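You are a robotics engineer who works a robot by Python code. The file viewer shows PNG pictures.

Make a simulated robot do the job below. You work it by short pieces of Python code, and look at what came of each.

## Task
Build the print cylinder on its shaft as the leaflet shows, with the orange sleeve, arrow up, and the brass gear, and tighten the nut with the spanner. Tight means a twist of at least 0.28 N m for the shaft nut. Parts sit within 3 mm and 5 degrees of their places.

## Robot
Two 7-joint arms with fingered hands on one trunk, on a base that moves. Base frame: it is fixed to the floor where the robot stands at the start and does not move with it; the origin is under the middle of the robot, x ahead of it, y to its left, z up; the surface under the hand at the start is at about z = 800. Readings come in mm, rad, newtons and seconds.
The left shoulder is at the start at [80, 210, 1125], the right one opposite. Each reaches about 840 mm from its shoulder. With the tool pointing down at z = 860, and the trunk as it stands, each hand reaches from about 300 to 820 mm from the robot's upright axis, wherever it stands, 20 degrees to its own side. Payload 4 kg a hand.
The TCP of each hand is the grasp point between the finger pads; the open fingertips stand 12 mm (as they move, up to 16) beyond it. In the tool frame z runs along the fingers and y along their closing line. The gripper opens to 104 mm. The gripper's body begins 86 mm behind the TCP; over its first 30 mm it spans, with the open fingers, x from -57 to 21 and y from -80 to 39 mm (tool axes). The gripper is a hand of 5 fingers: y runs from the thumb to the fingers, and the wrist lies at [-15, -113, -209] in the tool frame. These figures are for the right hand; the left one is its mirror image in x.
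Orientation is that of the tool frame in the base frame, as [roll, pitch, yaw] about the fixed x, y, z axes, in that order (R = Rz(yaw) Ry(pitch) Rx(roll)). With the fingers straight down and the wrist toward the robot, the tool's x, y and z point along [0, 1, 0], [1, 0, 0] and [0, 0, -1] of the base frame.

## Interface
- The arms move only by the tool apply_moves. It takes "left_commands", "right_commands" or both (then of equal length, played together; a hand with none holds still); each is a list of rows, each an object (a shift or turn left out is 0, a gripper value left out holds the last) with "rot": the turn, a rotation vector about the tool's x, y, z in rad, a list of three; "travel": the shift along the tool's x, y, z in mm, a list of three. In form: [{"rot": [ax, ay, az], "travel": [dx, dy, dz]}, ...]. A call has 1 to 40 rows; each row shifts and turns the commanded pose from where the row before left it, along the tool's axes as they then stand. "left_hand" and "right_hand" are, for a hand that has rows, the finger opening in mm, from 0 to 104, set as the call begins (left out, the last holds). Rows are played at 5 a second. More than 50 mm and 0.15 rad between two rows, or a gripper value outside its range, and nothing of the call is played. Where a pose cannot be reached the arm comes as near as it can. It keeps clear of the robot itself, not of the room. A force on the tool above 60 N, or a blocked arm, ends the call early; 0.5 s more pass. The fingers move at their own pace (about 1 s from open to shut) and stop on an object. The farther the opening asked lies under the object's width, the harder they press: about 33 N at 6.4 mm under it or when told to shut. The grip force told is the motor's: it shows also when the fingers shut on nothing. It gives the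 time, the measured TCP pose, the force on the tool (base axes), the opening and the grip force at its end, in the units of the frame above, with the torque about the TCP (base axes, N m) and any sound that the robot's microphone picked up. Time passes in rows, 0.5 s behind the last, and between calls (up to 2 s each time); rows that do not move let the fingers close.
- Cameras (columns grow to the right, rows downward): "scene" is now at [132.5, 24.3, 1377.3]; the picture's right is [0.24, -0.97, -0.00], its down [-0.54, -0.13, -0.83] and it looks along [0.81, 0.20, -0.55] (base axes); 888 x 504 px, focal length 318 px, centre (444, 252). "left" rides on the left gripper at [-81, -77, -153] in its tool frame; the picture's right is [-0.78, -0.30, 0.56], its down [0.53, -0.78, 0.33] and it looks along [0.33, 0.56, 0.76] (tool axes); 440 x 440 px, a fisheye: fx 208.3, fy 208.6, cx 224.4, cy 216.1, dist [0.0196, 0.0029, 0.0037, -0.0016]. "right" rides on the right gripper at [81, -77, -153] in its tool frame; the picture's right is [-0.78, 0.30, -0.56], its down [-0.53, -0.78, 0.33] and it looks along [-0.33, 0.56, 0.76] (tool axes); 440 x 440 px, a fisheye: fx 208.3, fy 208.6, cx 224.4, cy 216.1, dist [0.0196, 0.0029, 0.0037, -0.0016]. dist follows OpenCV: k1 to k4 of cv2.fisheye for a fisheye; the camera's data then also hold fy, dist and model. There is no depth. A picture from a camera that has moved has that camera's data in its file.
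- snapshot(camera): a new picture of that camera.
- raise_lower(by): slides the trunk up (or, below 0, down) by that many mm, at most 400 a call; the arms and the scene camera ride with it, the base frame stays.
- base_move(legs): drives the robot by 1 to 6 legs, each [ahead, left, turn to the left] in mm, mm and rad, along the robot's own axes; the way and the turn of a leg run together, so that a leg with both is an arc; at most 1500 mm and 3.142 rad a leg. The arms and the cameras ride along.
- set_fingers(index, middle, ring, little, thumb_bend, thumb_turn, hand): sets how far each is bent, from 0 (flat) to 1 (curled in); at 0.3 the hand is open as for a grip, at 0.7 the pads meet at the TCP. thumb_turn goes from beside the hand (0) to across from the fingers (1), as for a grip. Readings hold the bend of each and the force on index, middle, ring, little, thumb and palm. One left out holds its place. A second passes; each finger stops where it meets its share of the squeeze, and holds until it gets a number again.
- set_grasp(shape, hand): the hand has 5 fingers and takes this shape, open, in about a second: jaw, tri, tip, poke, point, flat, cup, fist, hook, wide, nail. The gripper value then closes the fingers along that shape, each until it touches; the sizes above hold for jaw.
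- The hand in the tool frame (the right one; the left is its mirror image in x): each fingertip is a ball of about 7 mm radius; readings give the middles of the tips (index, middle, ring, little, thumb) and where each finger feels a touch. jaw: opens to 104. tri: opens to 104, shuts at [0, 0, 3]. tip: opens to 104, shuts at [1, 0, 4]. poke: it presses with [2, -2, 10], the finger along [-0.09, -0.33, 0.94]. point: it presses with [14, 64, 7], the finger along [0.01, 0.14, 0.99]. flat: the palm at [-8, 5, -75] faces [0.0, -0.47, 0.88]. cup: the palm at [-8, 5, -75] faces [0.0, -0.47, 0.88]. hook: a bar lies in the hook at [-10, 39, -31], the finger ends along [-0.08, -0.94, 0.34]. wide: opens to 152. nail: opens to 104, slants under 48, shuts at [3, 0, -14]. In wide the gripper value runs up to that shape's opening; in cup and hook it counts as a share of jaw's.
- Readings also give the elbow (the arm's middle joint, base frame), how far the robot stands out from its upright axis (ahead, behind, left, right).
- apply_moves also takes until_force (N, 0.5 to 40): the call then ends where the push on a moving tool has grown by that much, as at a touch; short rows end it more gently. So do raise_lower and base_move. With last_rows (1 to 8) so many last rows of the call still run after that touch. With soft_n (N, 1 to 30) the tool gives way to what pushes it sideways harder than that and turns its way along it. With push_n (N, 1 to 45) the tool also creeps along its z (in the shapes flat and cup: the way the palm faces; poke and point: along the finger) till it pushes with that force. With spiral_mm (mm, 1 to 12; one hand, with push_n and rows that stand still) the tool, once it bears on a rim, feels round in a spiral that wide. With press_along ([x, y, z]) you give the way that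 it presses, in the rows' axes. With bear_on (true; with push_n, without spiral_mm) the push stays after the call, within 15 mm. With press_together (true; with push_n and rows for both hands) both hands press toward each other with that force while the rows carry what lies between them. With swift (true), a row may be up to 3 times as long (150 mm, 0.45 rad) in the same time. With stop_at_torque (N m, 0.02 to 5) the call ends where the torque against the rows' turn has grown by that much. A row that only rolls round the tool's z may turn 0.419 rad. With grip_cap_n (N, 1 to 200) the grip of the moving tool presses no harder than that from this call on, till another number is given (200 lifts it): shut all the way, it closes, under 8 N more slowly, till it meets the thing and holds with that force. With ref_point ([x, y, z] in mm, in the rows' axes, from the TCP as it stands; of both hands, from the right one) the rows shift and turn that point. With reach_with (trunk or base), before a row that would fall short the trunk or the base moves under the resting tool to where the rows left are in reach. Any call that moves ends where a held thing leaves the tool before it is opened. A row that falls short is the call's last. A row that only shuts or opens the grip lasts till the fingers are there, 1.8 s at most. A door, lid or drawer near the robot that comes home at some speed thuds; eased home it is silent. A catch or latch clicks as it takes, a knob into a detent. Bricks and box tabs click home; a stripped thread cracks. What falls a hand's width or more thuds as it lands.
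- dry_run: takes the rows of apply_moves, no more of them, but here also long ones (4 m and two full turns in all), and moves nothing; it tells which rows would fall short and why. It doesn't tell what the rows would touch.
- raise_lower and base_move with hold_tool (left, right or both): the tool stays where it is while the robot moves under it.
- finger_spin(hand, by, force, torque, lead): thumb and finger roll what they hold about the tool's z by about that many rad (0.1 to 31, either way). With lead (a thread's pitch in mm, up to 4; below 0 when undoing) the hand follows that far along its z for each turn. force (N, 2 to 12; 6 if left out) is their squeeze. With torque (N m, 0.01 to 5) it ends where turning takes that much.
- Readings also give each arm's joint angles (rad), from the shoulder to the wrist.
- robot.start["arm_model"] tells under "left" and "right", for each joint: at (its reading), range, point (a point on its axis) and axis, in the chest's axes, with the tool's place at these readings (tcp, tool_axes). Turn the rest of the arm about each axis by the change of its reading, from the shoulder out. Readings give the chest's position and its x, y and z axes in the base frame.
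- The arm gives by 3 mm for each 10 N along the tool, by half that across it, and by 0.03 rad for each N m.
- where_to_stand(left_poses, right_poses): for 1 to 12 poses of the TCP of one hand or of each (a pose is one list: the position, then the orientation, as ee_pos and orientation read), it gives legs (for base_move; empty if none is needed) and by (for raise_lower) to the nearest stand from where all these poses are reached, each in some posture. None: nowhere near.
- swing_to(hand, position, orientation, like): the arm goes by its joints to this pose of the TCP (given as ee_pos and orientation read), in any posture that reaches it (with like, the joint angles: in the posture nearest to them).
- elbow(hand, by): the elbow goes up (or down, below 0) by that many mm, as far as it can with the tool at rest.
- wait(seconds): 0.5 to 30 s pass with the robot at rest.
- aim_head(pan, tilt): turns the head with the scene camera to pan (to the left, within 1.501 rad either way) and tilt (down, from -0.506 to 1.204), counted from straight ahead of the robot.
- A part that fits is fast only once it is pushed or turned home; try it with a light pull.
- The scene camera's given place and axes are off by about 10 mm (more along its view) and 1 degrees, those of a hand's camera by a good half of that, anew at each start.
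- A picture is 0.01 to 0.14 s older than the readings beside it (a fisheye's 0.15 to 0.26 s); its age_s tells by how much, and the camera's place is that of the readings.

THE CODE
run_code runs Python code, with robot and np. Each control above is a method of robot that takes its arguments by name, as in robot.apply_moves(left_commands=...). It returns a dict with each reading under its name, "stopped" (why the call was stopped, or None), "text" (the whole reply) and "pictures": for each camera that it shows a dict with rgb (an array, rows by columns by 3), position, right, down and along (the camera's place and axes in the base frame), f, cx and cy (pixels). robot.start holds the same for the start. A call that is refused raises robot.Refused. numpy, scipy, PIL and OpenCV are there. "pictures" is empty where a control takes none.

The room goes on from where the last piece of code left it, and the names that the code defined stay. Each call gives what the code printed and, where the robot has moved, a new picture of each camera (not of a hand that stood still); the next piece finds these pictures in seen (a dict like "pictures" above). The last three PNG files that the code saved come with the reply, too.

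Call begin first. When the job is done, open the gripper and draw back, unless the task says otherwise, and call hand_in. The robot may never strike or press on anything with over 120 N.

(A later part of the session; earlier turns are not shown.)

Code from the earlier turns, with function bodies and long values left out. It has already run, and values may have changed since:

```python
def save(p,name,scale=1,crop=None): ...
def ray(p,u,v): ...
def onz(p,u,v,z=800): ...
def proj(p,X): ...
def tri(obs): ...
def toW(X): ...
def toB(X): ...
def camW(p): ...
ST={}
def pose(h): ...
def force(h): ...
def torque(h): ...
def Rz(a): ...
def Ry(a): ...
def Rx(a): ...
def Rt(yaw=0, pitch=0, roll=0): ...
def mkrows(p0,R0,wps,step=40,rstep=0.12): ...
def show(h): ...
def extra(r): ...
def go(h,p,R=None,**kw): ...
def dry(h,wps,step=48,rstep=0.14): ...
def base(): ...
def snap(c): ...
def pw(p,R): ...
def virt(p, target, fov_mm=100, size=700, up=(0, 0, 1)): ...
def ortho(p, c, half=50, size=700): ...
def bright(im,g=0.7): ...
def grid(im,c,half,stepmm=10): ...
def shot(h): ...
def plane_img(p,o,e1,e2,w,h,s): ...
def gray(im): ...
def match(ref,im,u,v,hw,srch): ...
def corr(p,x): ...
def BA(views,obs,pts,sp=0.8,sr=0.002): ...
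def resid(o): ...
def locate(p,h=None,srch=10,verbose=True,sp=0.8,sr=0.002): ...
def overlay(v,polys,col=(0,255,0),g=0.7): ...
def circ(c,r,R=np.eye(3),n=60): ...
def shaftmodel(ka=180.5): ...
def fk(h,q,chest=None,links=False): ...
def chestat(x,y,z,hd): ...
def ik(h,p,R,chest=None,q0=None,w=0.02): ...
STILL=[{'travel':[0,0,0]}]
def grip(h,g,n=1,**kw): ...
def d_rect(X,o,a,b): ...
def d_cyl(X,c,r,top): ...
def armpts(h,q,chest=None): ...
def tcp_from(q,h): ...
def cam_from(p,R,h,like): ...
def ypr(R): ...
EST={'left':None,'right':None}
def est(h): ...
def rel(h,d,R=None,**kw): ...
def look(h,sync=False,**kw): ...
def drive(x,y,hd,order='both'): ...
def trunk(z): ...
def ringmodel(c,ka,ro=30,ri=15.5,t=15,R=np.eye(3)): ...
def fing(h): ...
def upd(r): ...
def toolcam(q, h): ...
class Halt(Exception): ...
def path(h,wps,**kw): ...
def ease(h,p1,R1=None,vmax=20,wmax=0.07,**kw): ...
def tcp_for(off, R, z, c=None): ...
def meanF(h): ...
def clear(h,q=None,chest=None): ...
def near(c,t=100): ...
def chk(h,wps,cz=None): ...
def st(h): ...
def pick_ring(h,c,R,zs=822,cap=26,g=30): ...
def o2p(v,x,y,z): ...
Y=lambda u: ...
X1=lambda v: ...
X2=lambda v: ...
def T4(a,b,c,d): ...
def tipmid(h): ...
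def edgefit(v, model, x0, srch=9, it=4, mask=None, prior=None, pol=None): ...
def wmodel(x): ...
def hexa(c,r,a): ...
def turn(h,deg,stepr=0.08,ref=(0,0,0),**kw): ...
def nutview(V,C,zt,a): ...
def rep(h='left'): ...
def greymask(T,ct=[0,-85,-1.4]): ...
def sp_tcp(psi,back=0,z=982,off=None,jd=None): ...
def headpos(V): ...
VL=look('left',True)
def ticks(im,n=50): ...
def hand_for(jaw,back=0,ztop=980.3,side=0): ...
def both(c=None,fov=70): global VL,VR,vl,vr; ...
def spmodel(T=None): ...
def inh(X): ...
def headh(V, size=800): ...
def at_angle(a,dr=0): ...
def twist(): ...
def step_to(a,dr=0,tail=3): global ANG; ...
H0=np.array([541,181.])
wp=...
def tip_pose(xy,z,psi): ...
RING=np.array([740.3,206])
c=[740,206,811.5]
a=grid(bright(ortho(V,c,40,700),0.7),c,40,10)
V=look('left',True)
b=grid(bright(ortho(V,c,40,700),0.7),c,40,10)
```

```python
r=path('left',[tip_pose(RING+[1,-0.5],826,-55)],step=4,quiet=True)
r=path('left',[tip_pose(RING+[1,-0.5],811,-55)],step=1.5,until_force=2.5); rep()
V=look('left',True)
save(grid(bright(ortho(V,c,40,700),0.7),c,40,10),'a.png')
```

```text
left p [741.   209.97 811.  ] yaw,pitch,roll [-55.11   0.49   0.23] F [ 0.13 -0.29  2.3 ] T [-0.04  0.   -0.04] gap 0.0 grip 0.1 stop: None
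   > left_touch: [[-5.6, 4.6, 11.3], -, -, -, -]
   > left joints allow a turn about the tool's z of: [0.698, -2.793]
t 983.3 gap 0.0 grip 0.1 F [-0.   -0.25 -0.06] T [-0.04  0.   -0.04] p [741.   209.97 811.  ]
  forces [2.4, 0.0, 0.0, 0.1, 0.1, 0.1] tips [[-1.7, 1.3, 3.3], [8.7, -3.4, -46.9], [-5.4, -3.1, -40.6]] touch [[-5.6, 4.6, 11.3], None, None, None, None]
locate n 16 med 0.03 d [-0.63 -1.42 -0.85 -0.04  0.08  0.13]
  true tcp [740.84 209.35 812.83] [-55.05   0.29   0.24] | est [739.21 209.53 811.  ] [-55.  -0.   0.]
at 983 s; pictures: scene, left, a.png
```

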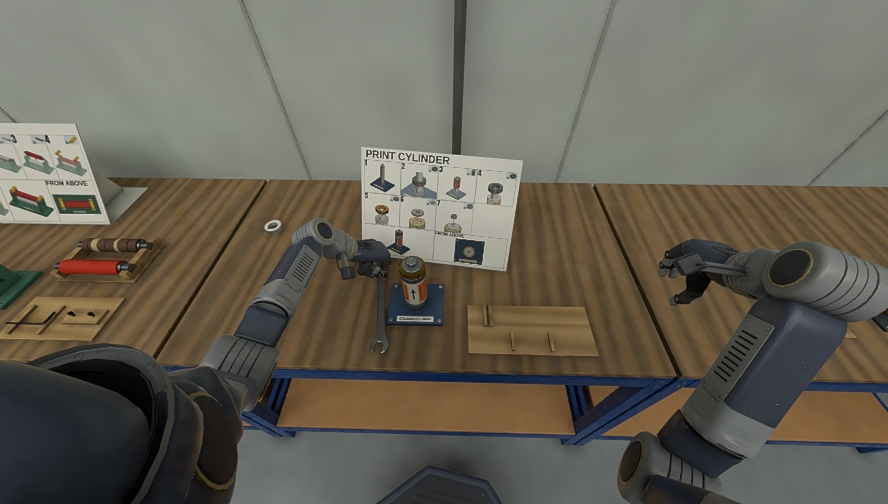

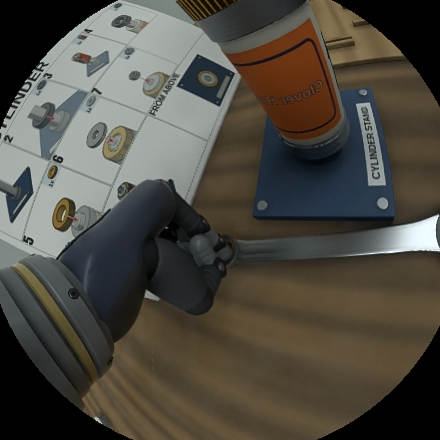

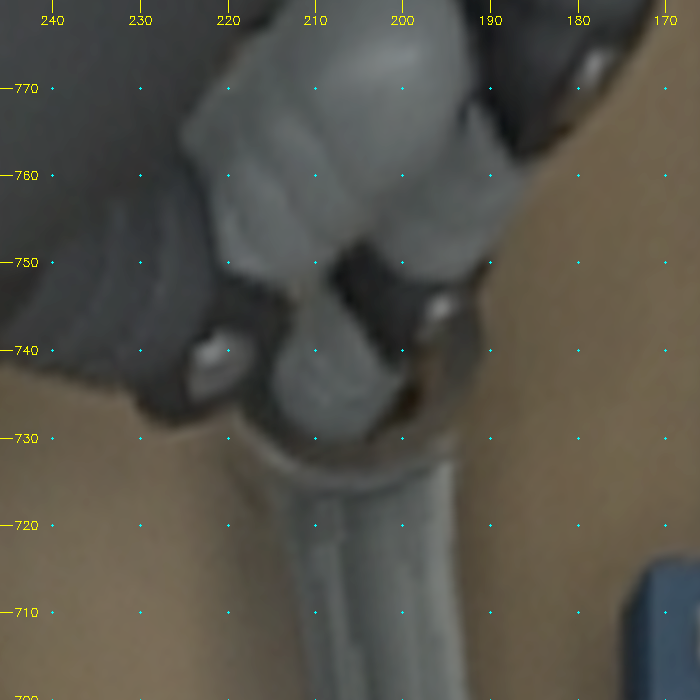

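```python
p,R=est('left'); P1=p+[0,0,2.0]
r=go('left',P1,R,step=2,quiet=True)
C1=np.array([H0[0],H0[1],0])
def arcp(t): return C1+Rz(t)@(P1-C1), Rz(t*0.4)@R
r=path('left',[arcp(t) for t in np.arange(1.5,21,2.0)],step=10,until_force=6,tail=1); rep()
V=look('left',True)
c=[630,230,806]
save(grid(bright(ortho(V,c,140,900),0.7),c,140,20),'a.png')
```

```text
left p [718.95 275.82 810.2 ] yaw,pitch,roll [-47.14   0.32  -0.11] F [ 0.69 -0.45 -0.6 ] T [ 0.02 -0.01  0.  ] gap 0.0 grip 0.1 stop: None
   > left joints allow a turn about the tool's z of: [0.873, -2.967]
t 986.9 gap 0.0 grip 0.1 F [-0.   -0.25 -0.06] T [ 0.02 -0.01  0.  ] p [718.95 275.82 810.2 ]
  forces [0.3, 0.0, 0.1, 0.0, 0.1, 0.1] tips [[-1.7, 1.3, 3.3], [8.7, -3.4, -46.9], [-5.4, -3.1, -40.6]] touch None
locate n 16 med 0.03 d [-0.18 -2.26 -0.59  0.07  0.05  0.08]
  true tcp [720.5  273.   812.96] [-47.32   0.28  -0.11] | est [719.92 274.43 814.83] [-47.25   0.29   0.24]
at 987 s; pictures: scene, left, a.png
```

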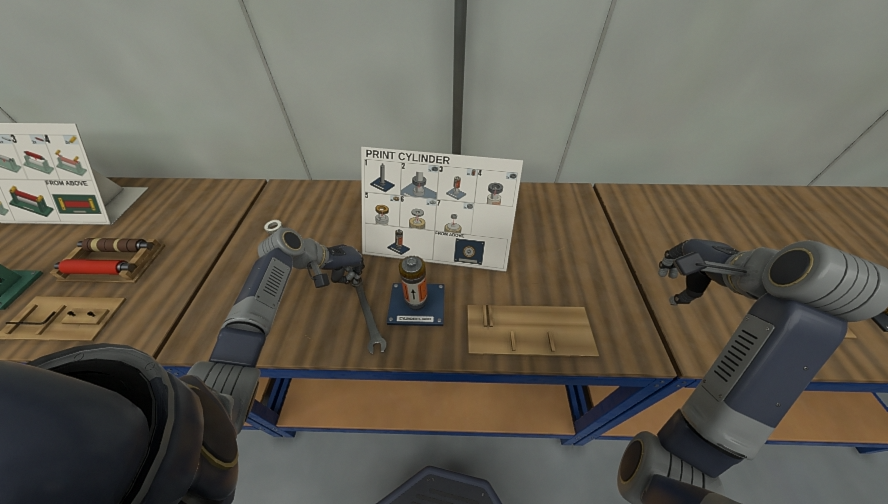

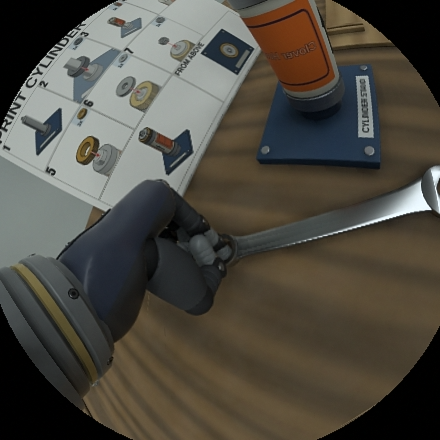

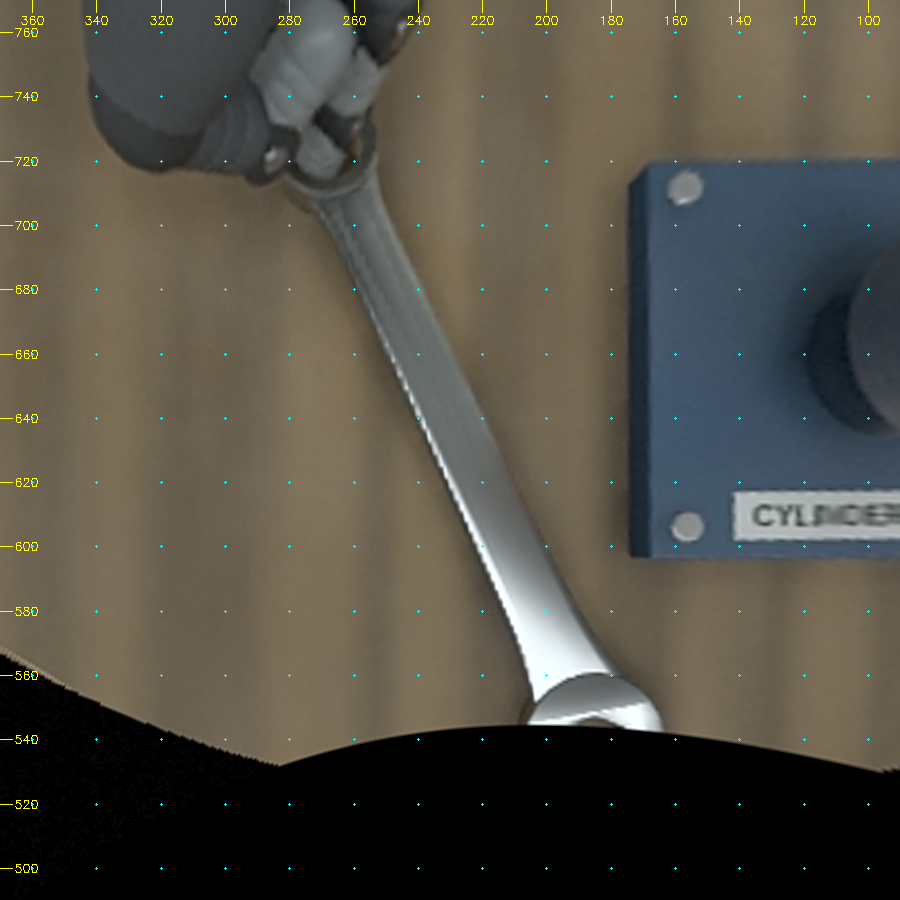

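```python
p,R=est('left'); p=p+[0,0,1.2]
d=np.array([np.cos(np.radians(25)),np.sin(np.radians(25)),0])
P1=p+d*28; C1=np.array([541,185,0])+d*24
wps=[(p+d*k,R) for k in (3,8,14,21,28)]+[(C1+Rz(t)@(P1-C1),Rz(t*0.45)@R) for t in np.arange(2,57,3.0)]
chk('left',[wps[4],wps[10],wps[-1]])
r=path('left',wps,step=12,until_force=6,tail=1); rep()
EST['left']=None
r=rel('left',[0,0,20],step=5,quiet=True,tail=1); rep()
r=go('left',[585,300,900],Rt(-10),step=20,tail=2)
V=look('left',True)
c=[580,295,807]
save(grid(bright(ortho(V,c,140,1000),0.7),c,140,20),'a.png')
```

```text
[746. 285. 814.] 0.0 [ 0.84  0.77 -0.78  0.78  1.12 -1.08 -1.16] {'bench': (85, 'hand'), 'leaf': (99, 'hand')}
[712. 334. 814.] 0.0 [ 1.03  0.68 -0.78  0.94  1.03 -1.12 -1.09] {'bench': (85, 'hand')}
[591. 397. 814.] 0.0 [ 1.43  0.29 -0.65  1.4   0.73 -1.29 -1.06] {'bench': (85, 'hand')}
left p [588.77 399.4  813.7 ] yaw,pitch,roll [-21.82   0.38   0.23] F [-0.79 -0.33  0.5 ] T [ 0.04 -0.01  0.  ] gap 0.0 grip 0.0 stop: None
   > left joints allow a turn about the tool's z of: [2.443, -3.84]
t 996.7 gap 0.0 grip 0.0 F [-0.   -0.25 -0.06] T [ 0.04 -0.01  0.  ] p [588.77 399.4  813.7 ]
  forces [0.3, 0.1, 0.0, 0.0, 0.0, 0.0] tips [[-1.7, 1.3, 3.3], [8.7, -3.4, -46.9], [-6.0, -4.3, -41.2]] touch None
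t 997.8 gap 0.0 grip 0.0 F [-0.   -0.25 -0.06] T [ 0.03 -0.02  0.01] p [586.72 399.68 832.5 ]
  forces [0.0, 0.1, 0.0, 0.1, 0.1, 0.1] tips [[-2.0, 0.1, 2.8], [8.7, -3.4, -46.9], [-6.0, -4.3, -41.2]] touch None
left p [583.92 299.24 901.  ] yaw,pitch,roll [-10.19   0.03  -0.06] F [-0.   -0.14 -0.2 ] T [ 0.02 -0.02  0.  ] gap 0.0 grip 0.0 stop: None
   > left_mean force: [-0.27, -0.28, -0.03]
   > right_mean force: [-0.2, -0.65, -0.14]
   > left joints allow a turn about the tool's z of: [3.316, -1.745]
locate n 11 med 0.02 d [-0.55 -0.56  0.28  0.01 -0.09  0.01]
  true tcp [584.6  298.92 901.89] [-10.1    0.1    0.09] | est [585. 300. 900.] [-10.  -0.   0.]
at 1000 s; pictures: scene, left, a.png
```

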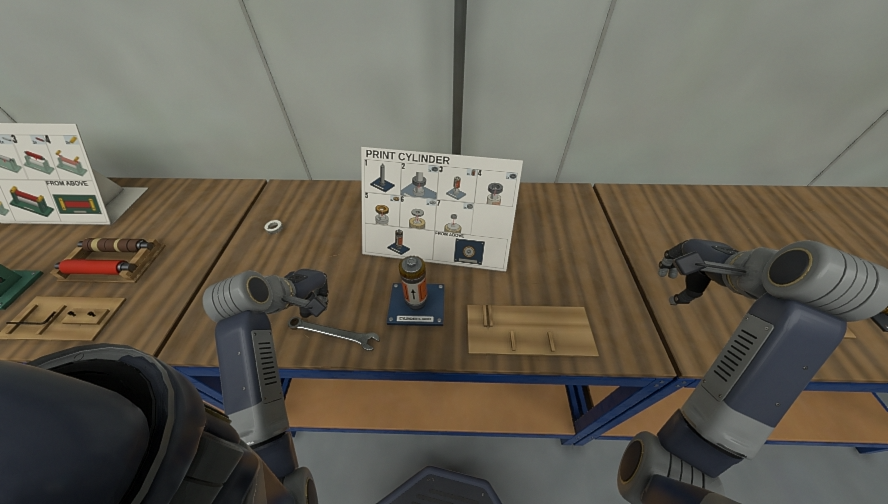

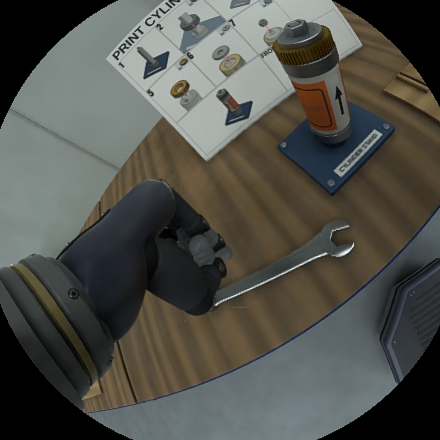

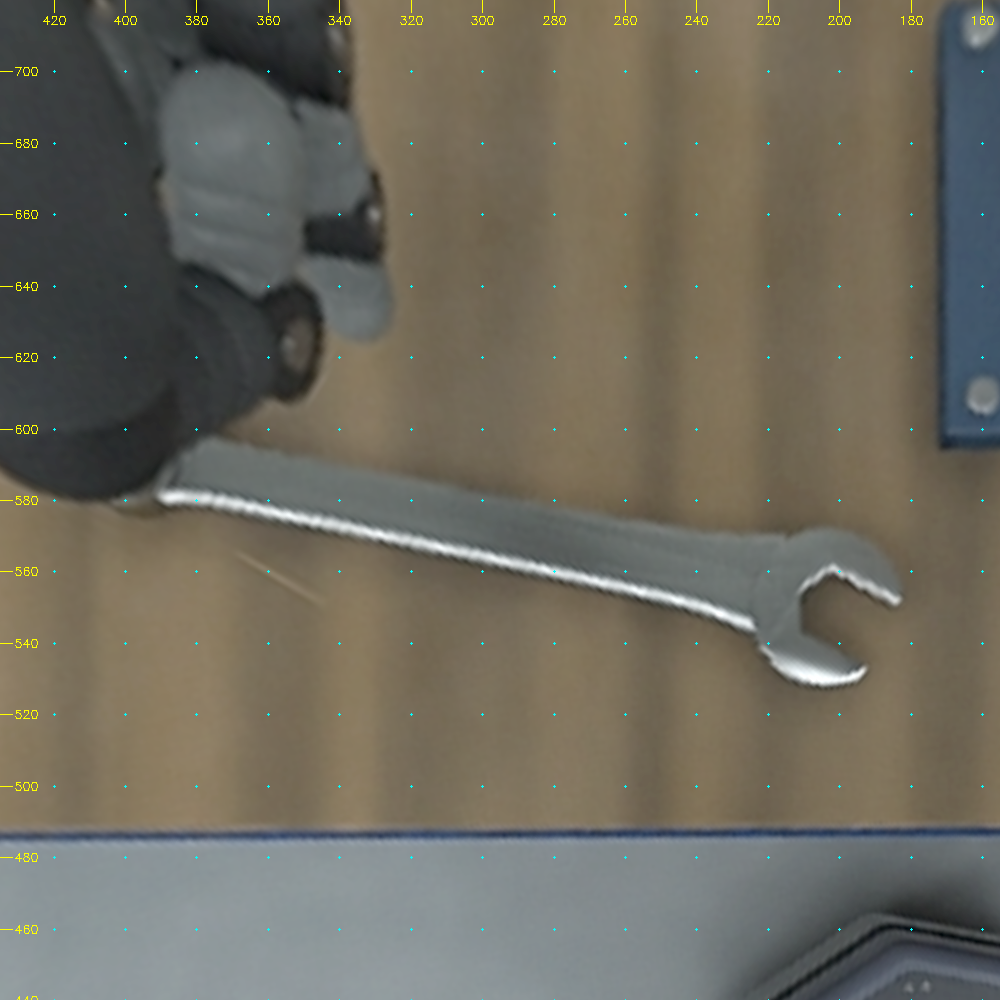

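```python
upd(robot.set_grasp(shape='nail',hand='left'))
r=grip('left',29,5,grip_cap_n=200); print(ST['left_fingertips'],ST['left_finger_gap'])
tp=np.array(ST['left_fingertips']); mid=(tp[0]+tp[4])/2; print('mid',mid)
PSI=-11.6; G=np.array([569.8,293.1])
def nail_pose(xy,z,psi=None):
    psi=PSI if psi is None else psi
    o=Rz(psi)@np.array([mid[1],mid[0],0]); return np.array([xy[0]-o[0],xy[1]-o[1],z]),Rt(psi)
r=path('left',[nail_pose(G,835)],step=15,tail=2)
V=look('left',True)
c=[570,260,807.5]
save(grid(bright(ortho(V,c,85,900),0.7),c,85,10),'a.png')
```

```text
[[-2.0, 21.7, -13.4], [8.1, -4.1, -47.3], [24.9, -6.9, -55.0], [37.7, -8.3, -61.4], [-1.2, -22.2, -14.7]] 28.9
mid [ -1.6   -0.25 -14.05]
left p [570.07 295.29 833.1 ] yaw,pitch,roll [-11.85  -0.21  -0.29] F [0.58 0.41 0.4 ] T [0.02 0.01 0.02] gap 28.9 grip 0.1 stop: None
   > left_mean force: [0.08, 0.13, 0.26]
   > right_mean force: [0.1, -0.39, 0.39]
   > left joints allow a turn about the tool's z of: [3.316, -1.222]
locate n 7 med 0.02 d [-0.74 -0.78  0.2   0.03 -0.06  0.02]
  true tcp [570.87 295.62 833.94] [-11.8   -0.06  -0.17] | est [570.37 294.62 835.  ] [-11.6  -0.    0. ]
at 1005 s; pictures: scene, left, a.png
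```

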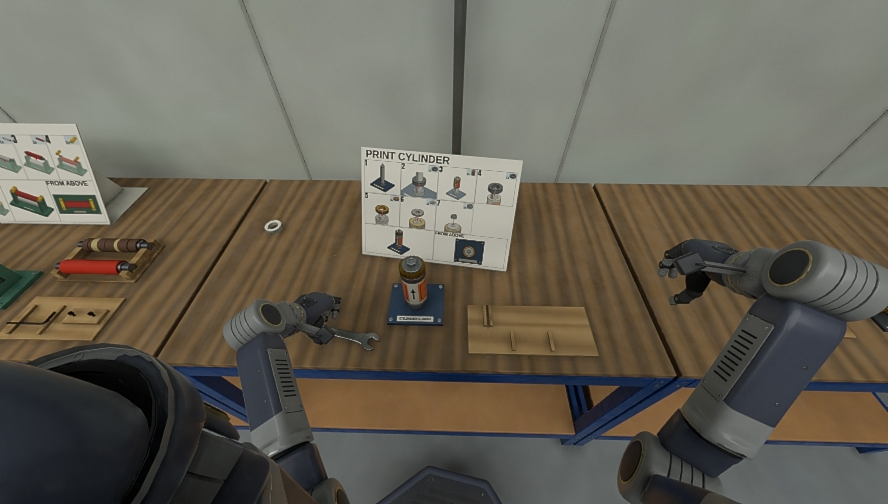

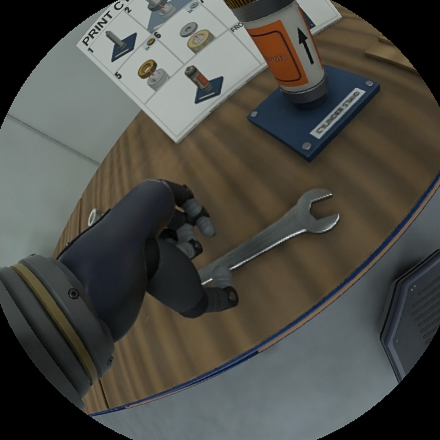

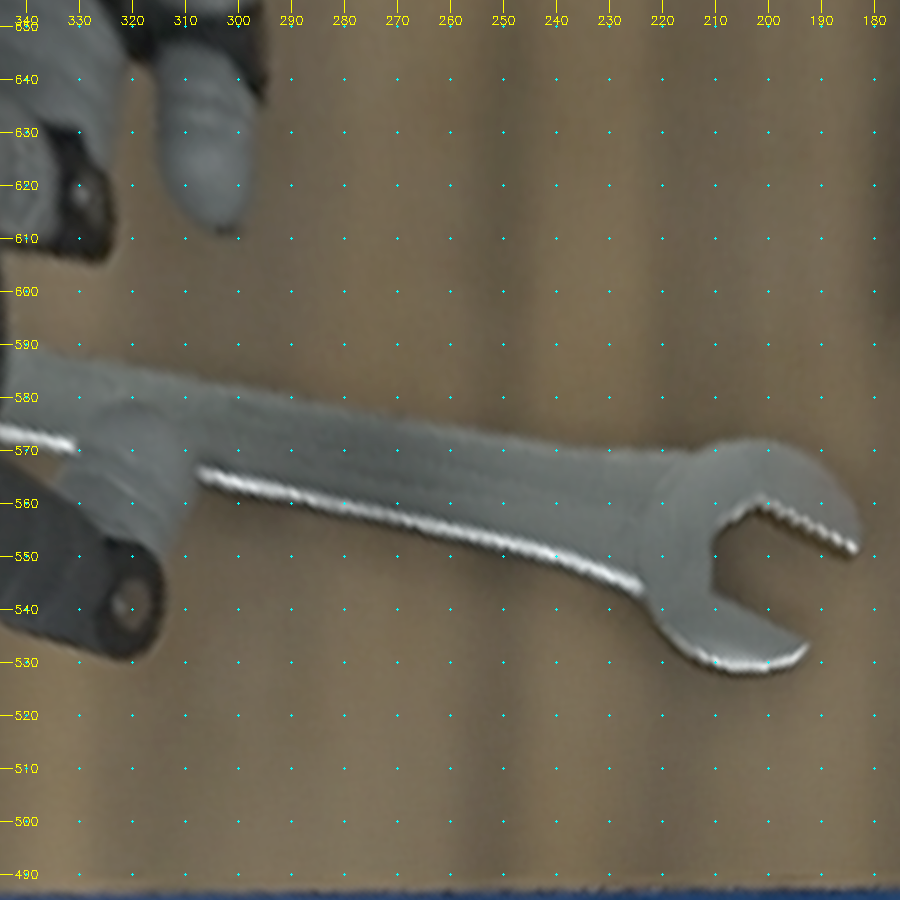

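```python
G=np.array([570.3,293.0])
r=path('left',[nail_pose(G,810)],step=6,tail=1,quiet=True)
V=look('left',True)
r=path('left',[nail_pose(G,803)],step=3,quiet=True,until_force=3); rep()
r=path('left',[nail_pose(G,790)],step=1.2,until_force=2.5); rep()
V=look('left',True)
c=[570,280,805]
save(grid(bright(ortho(V,c,50,900),0.7),c,50,10),'a.png')
```

```text
locate n 6 med 0.03 d [-1.06 -0.75  0.    0.05 -0.09 -0.03]
  true tcp [570.87 294.01 809.81] [-11.41  -0.2   -0.15] | est [570.87 294.52 810.  ] [-11.6  -0.    0. ]
t 1007.7 gap 28.9 grip 0.1 F [-0.03  0.15  0.26] T [-0.03  0.    0.  ] p [571.11 294.62 802.6 ]
  forces [0.1, 0.0, 0.1, 0.0, 0.1, 0.1] tips [[-2.0, 21.7, -13.4], [8.1, -4.1, -47.3], [-1.2, -22.2, -14.7]] touch None
left p [570.99 295.19 794.5 ] yaw,pitch,roll [-11.39   0.32  -0.06] F [ 0.57 -0.02  2.1 ] T [-0.05 -0.01  0.02] gap 28.8 grip 0.2 stop: stopped in row 10 (left hand): the force on the tool changed by as much as was asked; the commanded pose now lies on the row's line, as far along as the tool got
   > left_touch: [[-6.0, 18.3, -6.0], -, -, -, -]
   > left joints allow a turn about the tool's z of: [3.142, -1.396]
   > stopped in row 10 (left hand): the force on the tool changed by as much as was asked; the commanded pose now lies on the row's line, as far along as the tool got
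t 1010.2 gap 28.8 grip 0.2 F [-0.03  0.15  0.26] T [-0.05 -0.01  0.02] p [570.99 295.19 794.5 ]
  forces [2.0, 0.0, 0.0, 0.1, 0.0, 0.1] tips [[-2.0, 21.7, -13.4], [8.1, -4.1, -47.3], [-1.2, -22.2, -14.7]] touch [[-6.0, 18.3, -6.0], None, None, None, None]
locate n 6 med 0.02 d [-0.61 -0.33  0.2  -0.01 -0.04 -0.02]
  true tcp [571.76 294.93 794.44] [-11.34   0.24   0.06] | est [570.99 295.19 794.5 ] [-11.39   0.32  -0.06]
at 1010 s; pictures: scene, left, a.png
```

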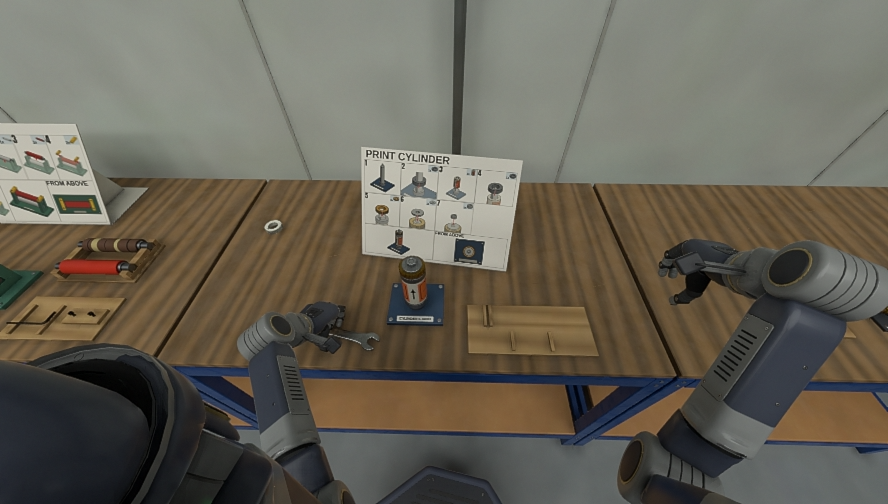

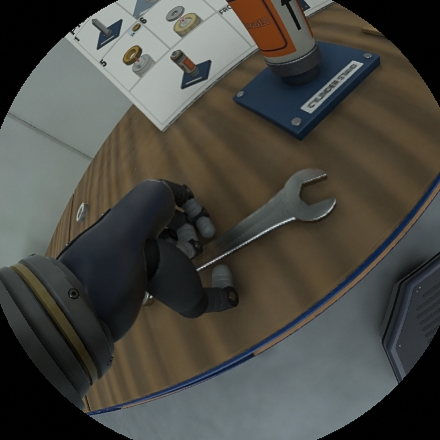

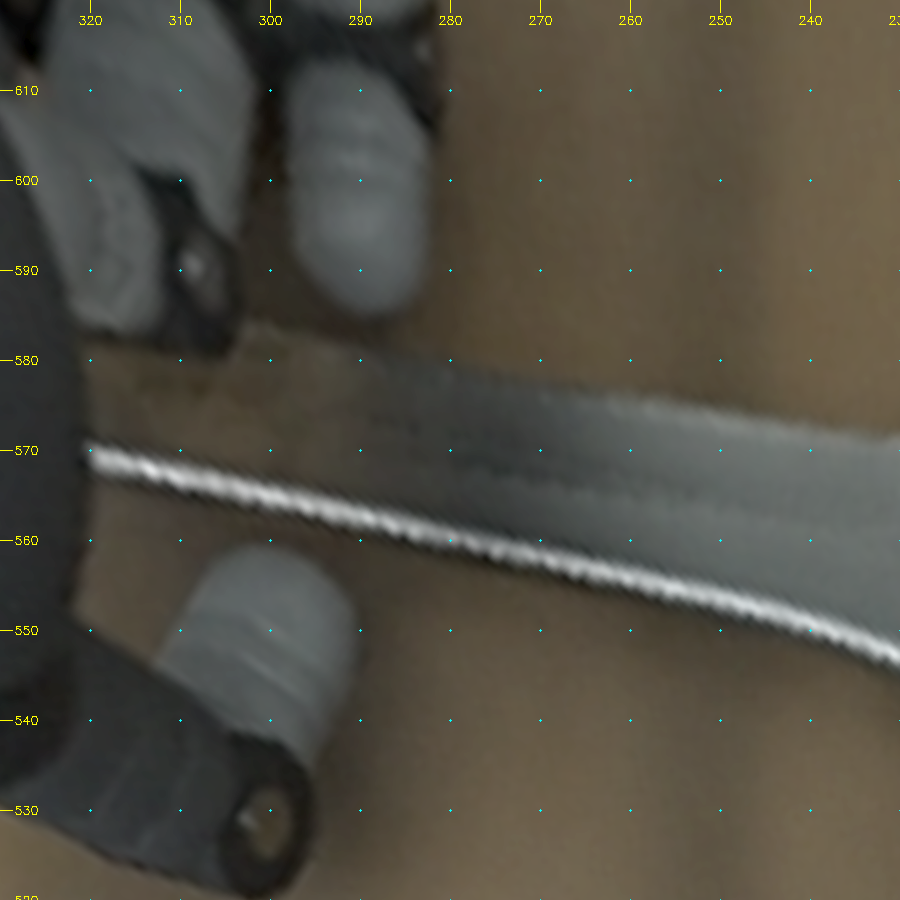

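```python
r=upd(robot.apply_moves(left_commands=STILL*3,push_n=3)); rep()
r=upd(robot.apply_moves(left_commands=STILL*9,left_hand=0,grip_cap_n=5,push_n=3)); rep(); print(r['stopped'])
r=upd(robot.apply_moves(left_commands=[{'travel':[0,0,-3.5]}]*2+STILL*3)); rep(); print(r['stopped'])
EST['left']=None
V=look('left',True)
c=[560,255,812]
save(grid(bright(ortho(V,c,80,900),0.7),c,80,10),'a.png')
```

```text
t 1011.0 gap 28.8 grip 0.1 F [ 0.64 -0.3   2.7 ] T [-0.04 -0.03  0.01] p [571.07 295.4  794.4 ]
  forces [3.0, 0.0, 0.1, 0.0, 0.2, 0.0] tips [[-2.0, 21.7, -13.4], [8.1, -4.1, -47.3], [-1.2, -22.2, -14.7]] touch [[-6.0, 17.5, -6.7], None, None, None, None]
t 1013.1 gap 15.6 grip 4.8 F [0.39 0.12 2.84] T [-0.04 -0.03  0.05] p [571.25 294.47 792.9 ]
  forces [7.1, 0.0, 0.0, 0.0, 5.1, 0.0] tips [[-3.0, 13.9, -13.4], [8.9, -2.9, -56.0], [-3.3, -15.5, -14.8]] touch [[-4.1, 11.4, -10.9], None, None, None, [-2.9, -10.4, -14.0]]
None
t 1014.2 gap 13.2 grip 4.6 F [-0.32  0.43 -1.51] T [0. 0. 0.] p [571.34 294.96 797.9 ]
  forces [5.6, 0.1, 0.0, 0.0, 6.8, 0.0] tips [[-2.7, 13.8, -13.0], [8.9, -2.9, -56.0], [-3.3, -15.3, -14.2]] touch [[-1.8, 8.9, -10.1], None, None, None, [-2.9, -10.7, -10.2]]
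None
locate n 6 med 0.02 d [ 0.24 -0.25  0.23 -0.01  0.02  0.08]
  true tcp [571.62 295.39 799.57] [-11.38   0.18   0.  ] | est [571.34 294.96 797.9 ] [-11.28   0.09  -0.  ]
at 1014 s; pictures: scene, left, a.png
```

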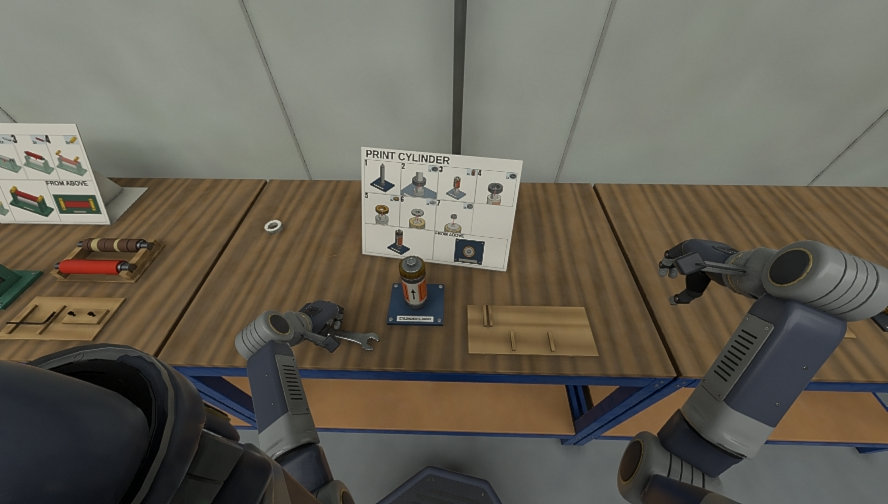

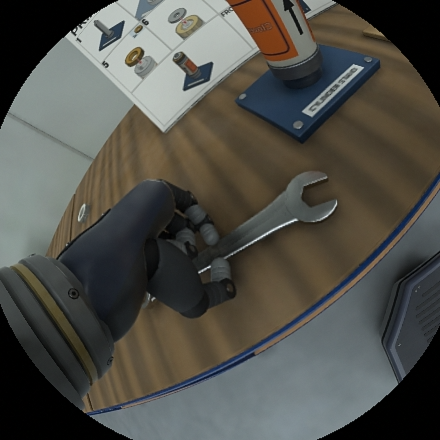

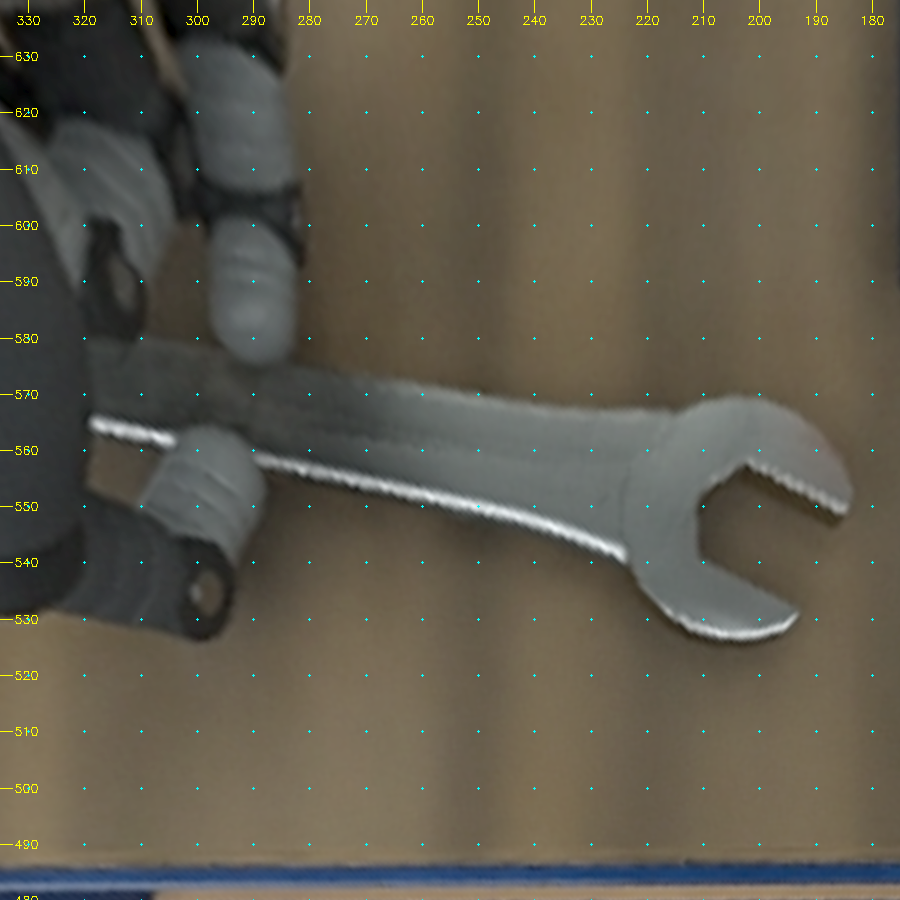

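```python
def hp(V,z=13):
    T=toolcam(V,'left'); ct=[0,-75,z]
    return grid(bright(ortho(T,ct,45,500),0.7),ct,45,10)
ims=[hp(V)]
r=upd(robot.apply_moves(left_commands=[{'travel':[0,0,-3.5]}]*3+STILL*3)); rep(); print(r['stopped'])
EST['left']=None
V=look('left',True); ims.append(hp(V))
save(np.hstack(ims),'a.png')
chk('left',[([550,250,815],Rt(0)),([548,100,818],Rt(0)),([550,-30,824],Rt(0)),([562,-183,824],Rt(0)),([562,-183,808],Rt(0)),([562,-183,830],Rt(0,25))])
```

```text
t 1015.5 gap 13.2 grip 5.3 F [ 0.15  0.17 -1.9 ] T [ 0.01 -0.03  0.01] p [572.3  294.22 809.9 ]
  forces [5.5, 0.0, 0.0, 0.0, 7.2, 0.0] tips [[-2.7, 13.8, -13.0], [8.9, -2.9, -56.0], [-3.3, -15.3, -14.2]] touch [[-2.7, 9.0, -10.1], None, None, None, [-3.7, -11.0, -9.9]]
None
locate n 7 med 0.03 d [-0.17 -0.78 -0.54  0.14 -0.08  0.04]
  true tcp [572.38 295.64 810.5 ] [-11.45   0.19   0.02] | est [572.3  294.22 809.9 ] [-11.28   0.15   0.  ]
[550 250 815] 0.0 [ 1.45 -0.36 -0.75  1.85  0.13 -1.04 -0.65] {'bench': (87, 'hand')}
[548 100 818] 0.0 [ 1.45 -0.76 -0.99  1.82 -0.37 -0.78 -0.43] {'bench': (90, 'hand'), 'shaft': (66, 'hand')}
[550 -30 824] 0.0 [ 1.52 -1.05 -1.11  1.59 -0.97 -0.54 -0.05] {'bench': (96, 'hand'), 'tray': (70, 'hand')}
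[ 562 -183  824] 0.0 [ 1.66 -1.   -1.54  1.03 -1.55 -0.75  0.8 ] {'bench': (96, 'hand'), 'tray': (68, 'hand')}
[ 562 -183  808] 0.0 [ 1.68 -0.97 -1.54  0.98 -1.56 -0.73  0.85] {'bench': (80, 'hand'), 'tray': (52, 'hand')}
[ 562 -183  830] 0.0 [ 1.48 -0.69 -1.83  0.99 -1.86 -0.79  1.5 ] {'bench': (76, 'hand'), 'tray': (60, 'hand')}
at 1016 s; pictures: scene, left, a.png
```

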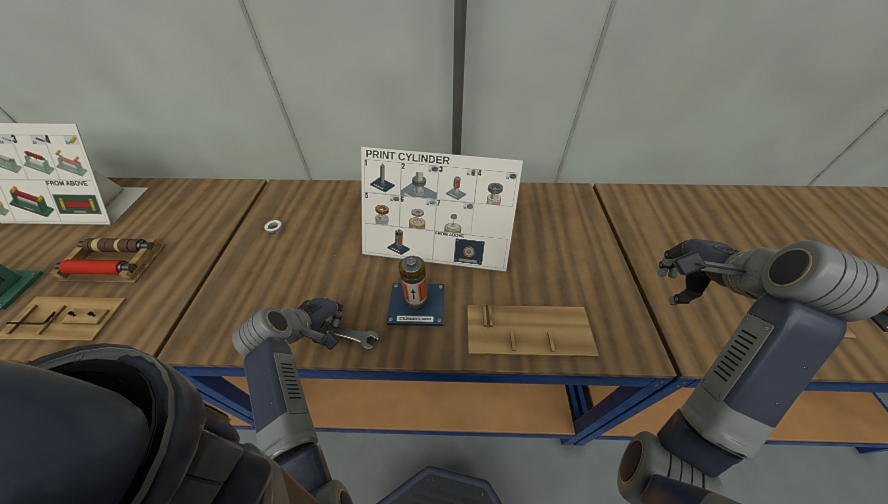

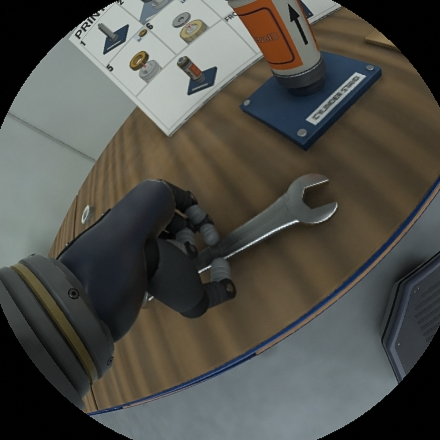

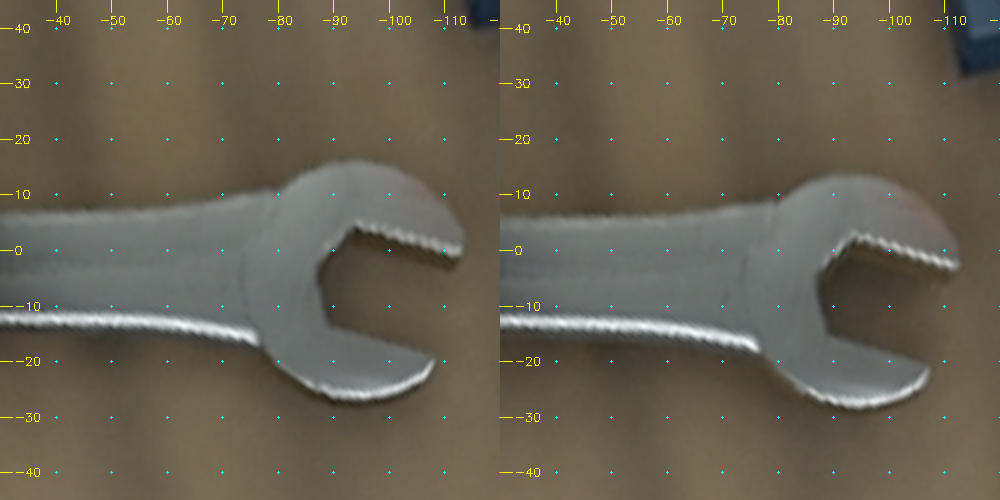

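```python
r=ease('left',[552,255,824],Rt(0),vmax=12,wmax=0.05,quiet=True)
r=ease('left',[550,110,828],Rt(0),vmax=20,quiet=True,tail=1); rep()
V=look('left'); S=snap('scene')
save(hp(V),'a.png')
save(bright(virt(S,[550,110,835],280,1000)['rgb'],0.8),'b.png')
```

```text
t 1020.3 gap 12.2 grip 4.3 F [ 0.15  0.17 -1.9 ] T [ 0.03 -0.   -0.02] p [548.36 108.35 826.4 ]
  forces [5.5, 0.1, 0.0, 0.0, 5.2, 0.1] tips [[-3.8, 12.2, -14.1], [8.9, -2.9, -56.0], [-1.7, -15.9, -13.8]] touch [[-3.0, 6.8, -11.9], None, None, None, [-2.4, -11.2, -5.3]]
locate n 10 med 0.04 d [-2.03  0.17  0.3  -0.05 -0.08  0.  ]
  true tcp [548.43 110.41 827.34] [-0.25  0.01  0.23] | est [550. 110. 828.] [-0. -0.  0.]
at 1020 s; pictures: scene, left, a.png, b.png
```

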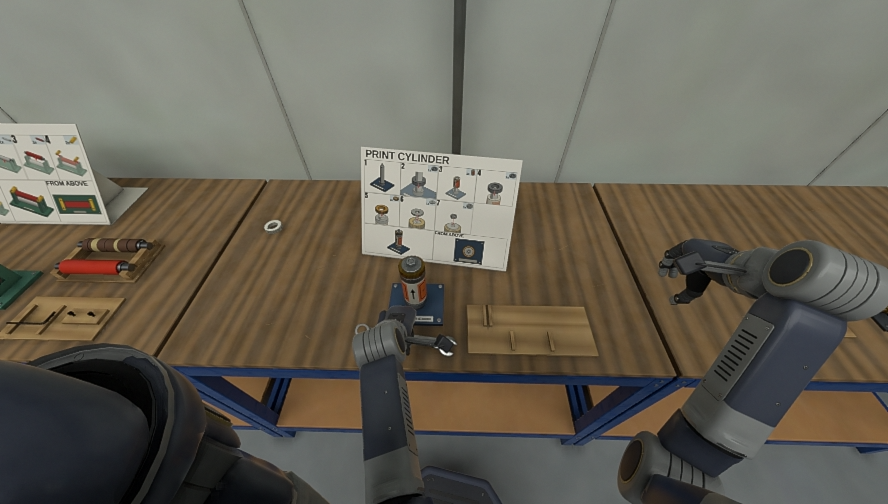

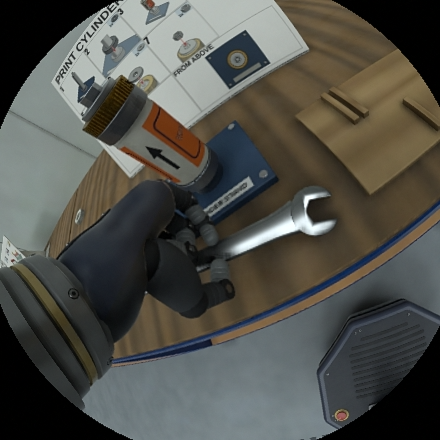

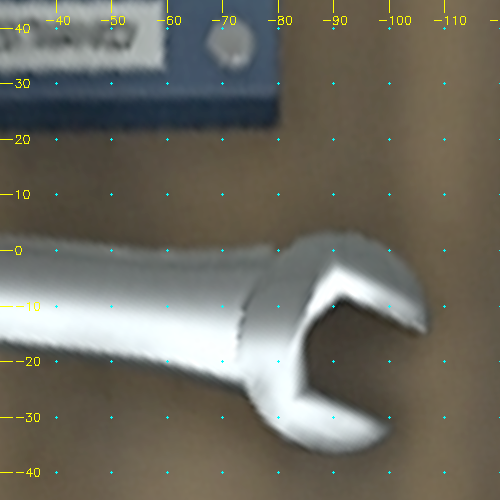

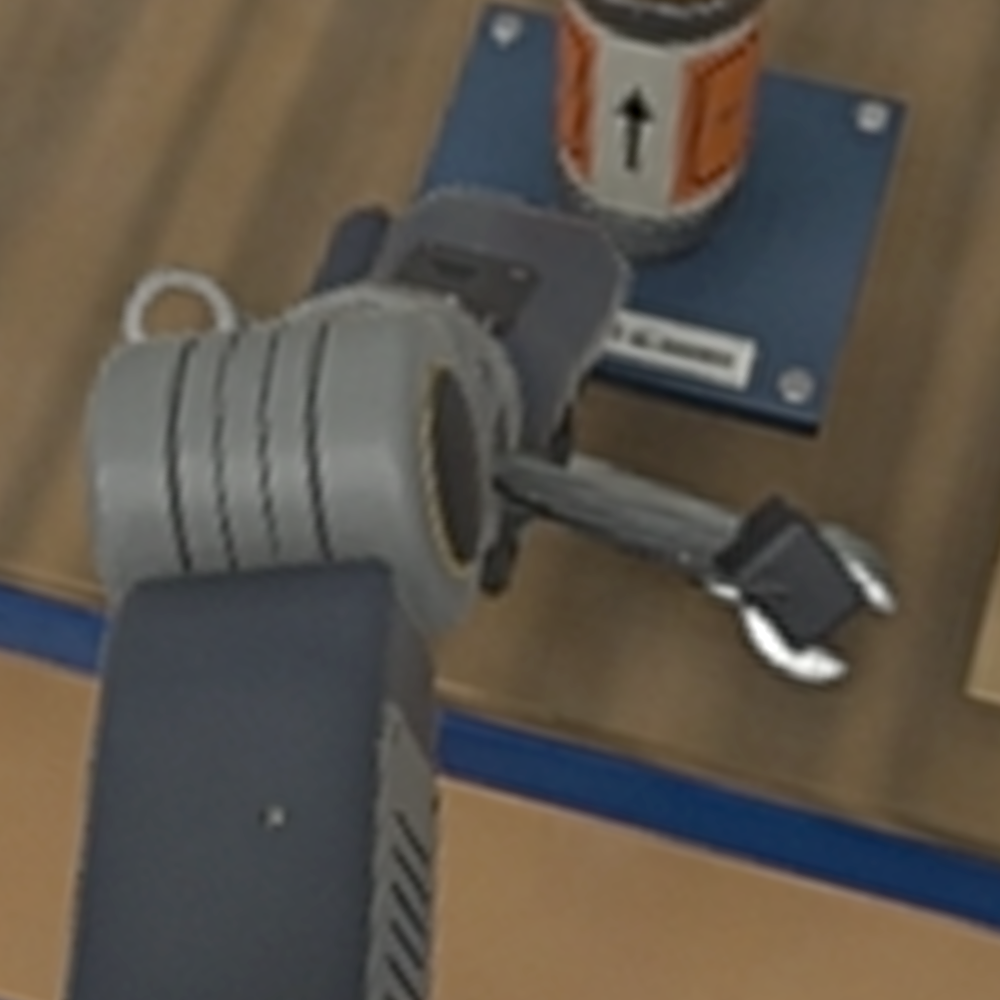

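```python
try:
    r=upd(robot.apply_moves(left_commands=[{'travel':[0,0,z]} for z in (6,9,7,4,2,2)])); rep(); print(r['stopped'])
except Exception as e: print(e)
EST['left']=None
V=look('left',True)
c=[550,70,807]
save(grid(bright(ortho(V,c,90,900),0.7),c,90,10),'a.png')
```

```text
t 1022.0 gap 12.6 grip 4.8 F [ 0.15  0.17 -1.9 ] T [-0.03  0.05  0.04] p [547.53 109.23 797.6 ]
  forces [10.1, 0.0, 0.0, 0.1, 7.6, 0.0] tips [[-3.1, 14.9, -13.3], [8.9, -2.9, -56.0], [-0.8, -14.2, -14.4]] touch [[-1.7, 10.0, -10.2], None, None, None, [0.7, -9.9, -7.5]]
None
locate n 8 med 0.03 d [-0.16  0.04 -0.93  0.08 -0.02  0.03]
  true tcp [548.78 109.33 798.7 ] [-0.16 -0.01  0.13] | est [547.53 109.23 797.6 ] [-0.16 -0.21  0.17]
at 1022 s; pictures: scene, left, a.png
```

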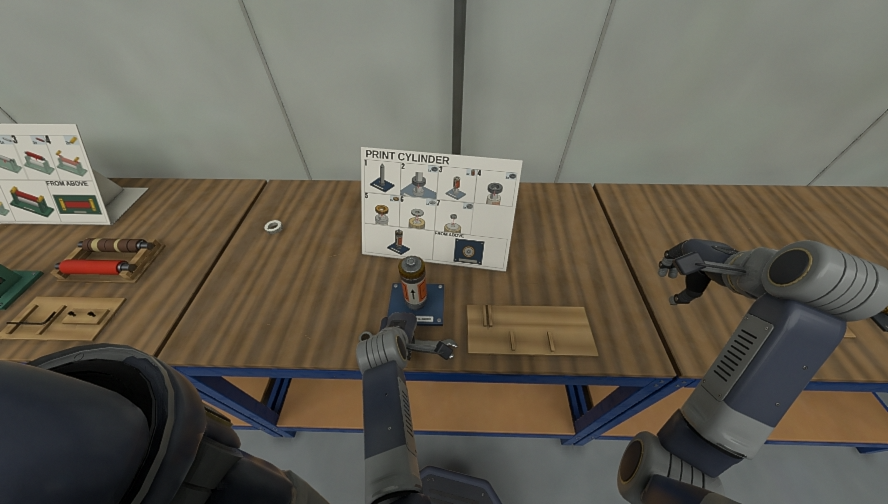

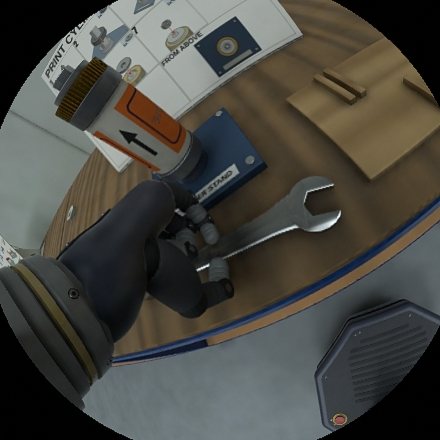

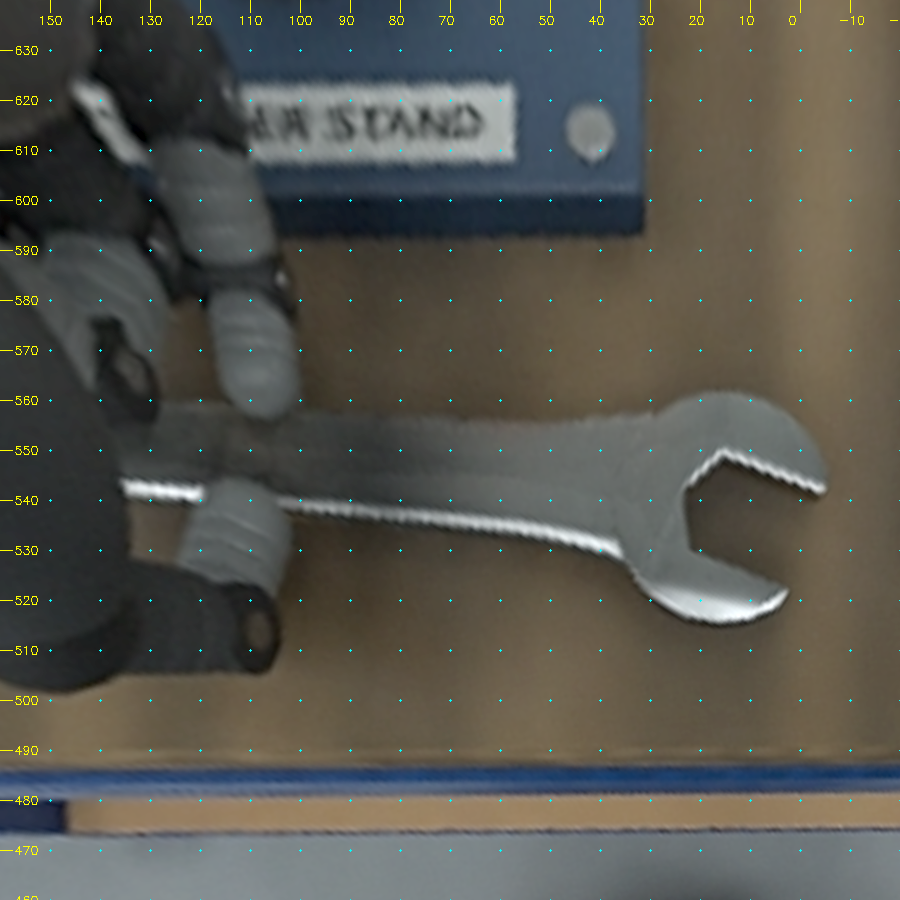

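```python
r=upd(robot.apply_moves(left_commands=[{'travel':[0,0,1.2]}]*2+STILL)); rep()
r=grip('left',30,5,grip_cap_n=200); rep()
EST['left']=None
r=rel('left',[0,0,20],step=6,quiet=True)
r=go('left',[500,140,930],Rt(0),step=25,quiet=True)
drive(56,-94,-10)
show('left')
r=go('left',[535,105,860],Rt(-3),step=25,quiet=True,tail=2)
V=look('left',True)
c=[550,75,807.5]
save(grid(bright(ortho(V,c,90,900),0.7),c,90,10),'a.png')
```

```text
t 1022.6 gap 12.8 grip 4.6 F [ 0.15  0.17 -1.9 ] T [-0.05  0.05 -0.03] p [547.49 110.   795.3 ]
  forces [9.7, 0.0, 0.0, 0.0, 9.1, 0.1] tips [[-2.6, 15.5, -12.2], [8.9, -2.9, -56.0], [-1.6, -15.1, -15.7]] touch [[-2.0, 9.7, -8.9], None, None, None, [-0.6, -8.4, -9.3]]
t 1025.5 gap 30.2 grip 0.0 F [-0.03  0.09  0.18] T [0.02 0.01 0.  ] p [547.54 109.51 798.3 ]
  forces [0.0, 0.0, 0.1, 0.0, 0.1, 0.0] tips [[-1.6, 23.4, -14.2], [8.8, -4.7, -47.5], [-2.3, -23.4, -14.9]] touch None
stopped None
base (array([  54.21,  -98.48, 1277.5 ]), np.float64(-10.244208211143091))
left p [435.3   20.29 925.9 ] yaw,pitch,roll [-0.16 -0.09  0.29] F [-0.71  0.02 -0.2 ] T [0.01 0.01 0.  ] gap 30.2 grip 0.1 stop: None
locate n 15 med 0.03 d [ 0.06  0.61 -1.75  0.09 -0.05  0.01]
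  true tcp [538.13 107.1  861.26] [-3.04  0.2  -0.33] | est [535. 105. 860.] [-3. -0.  0.]
at 1032 s; pictures: scene, right, left, a.png
```

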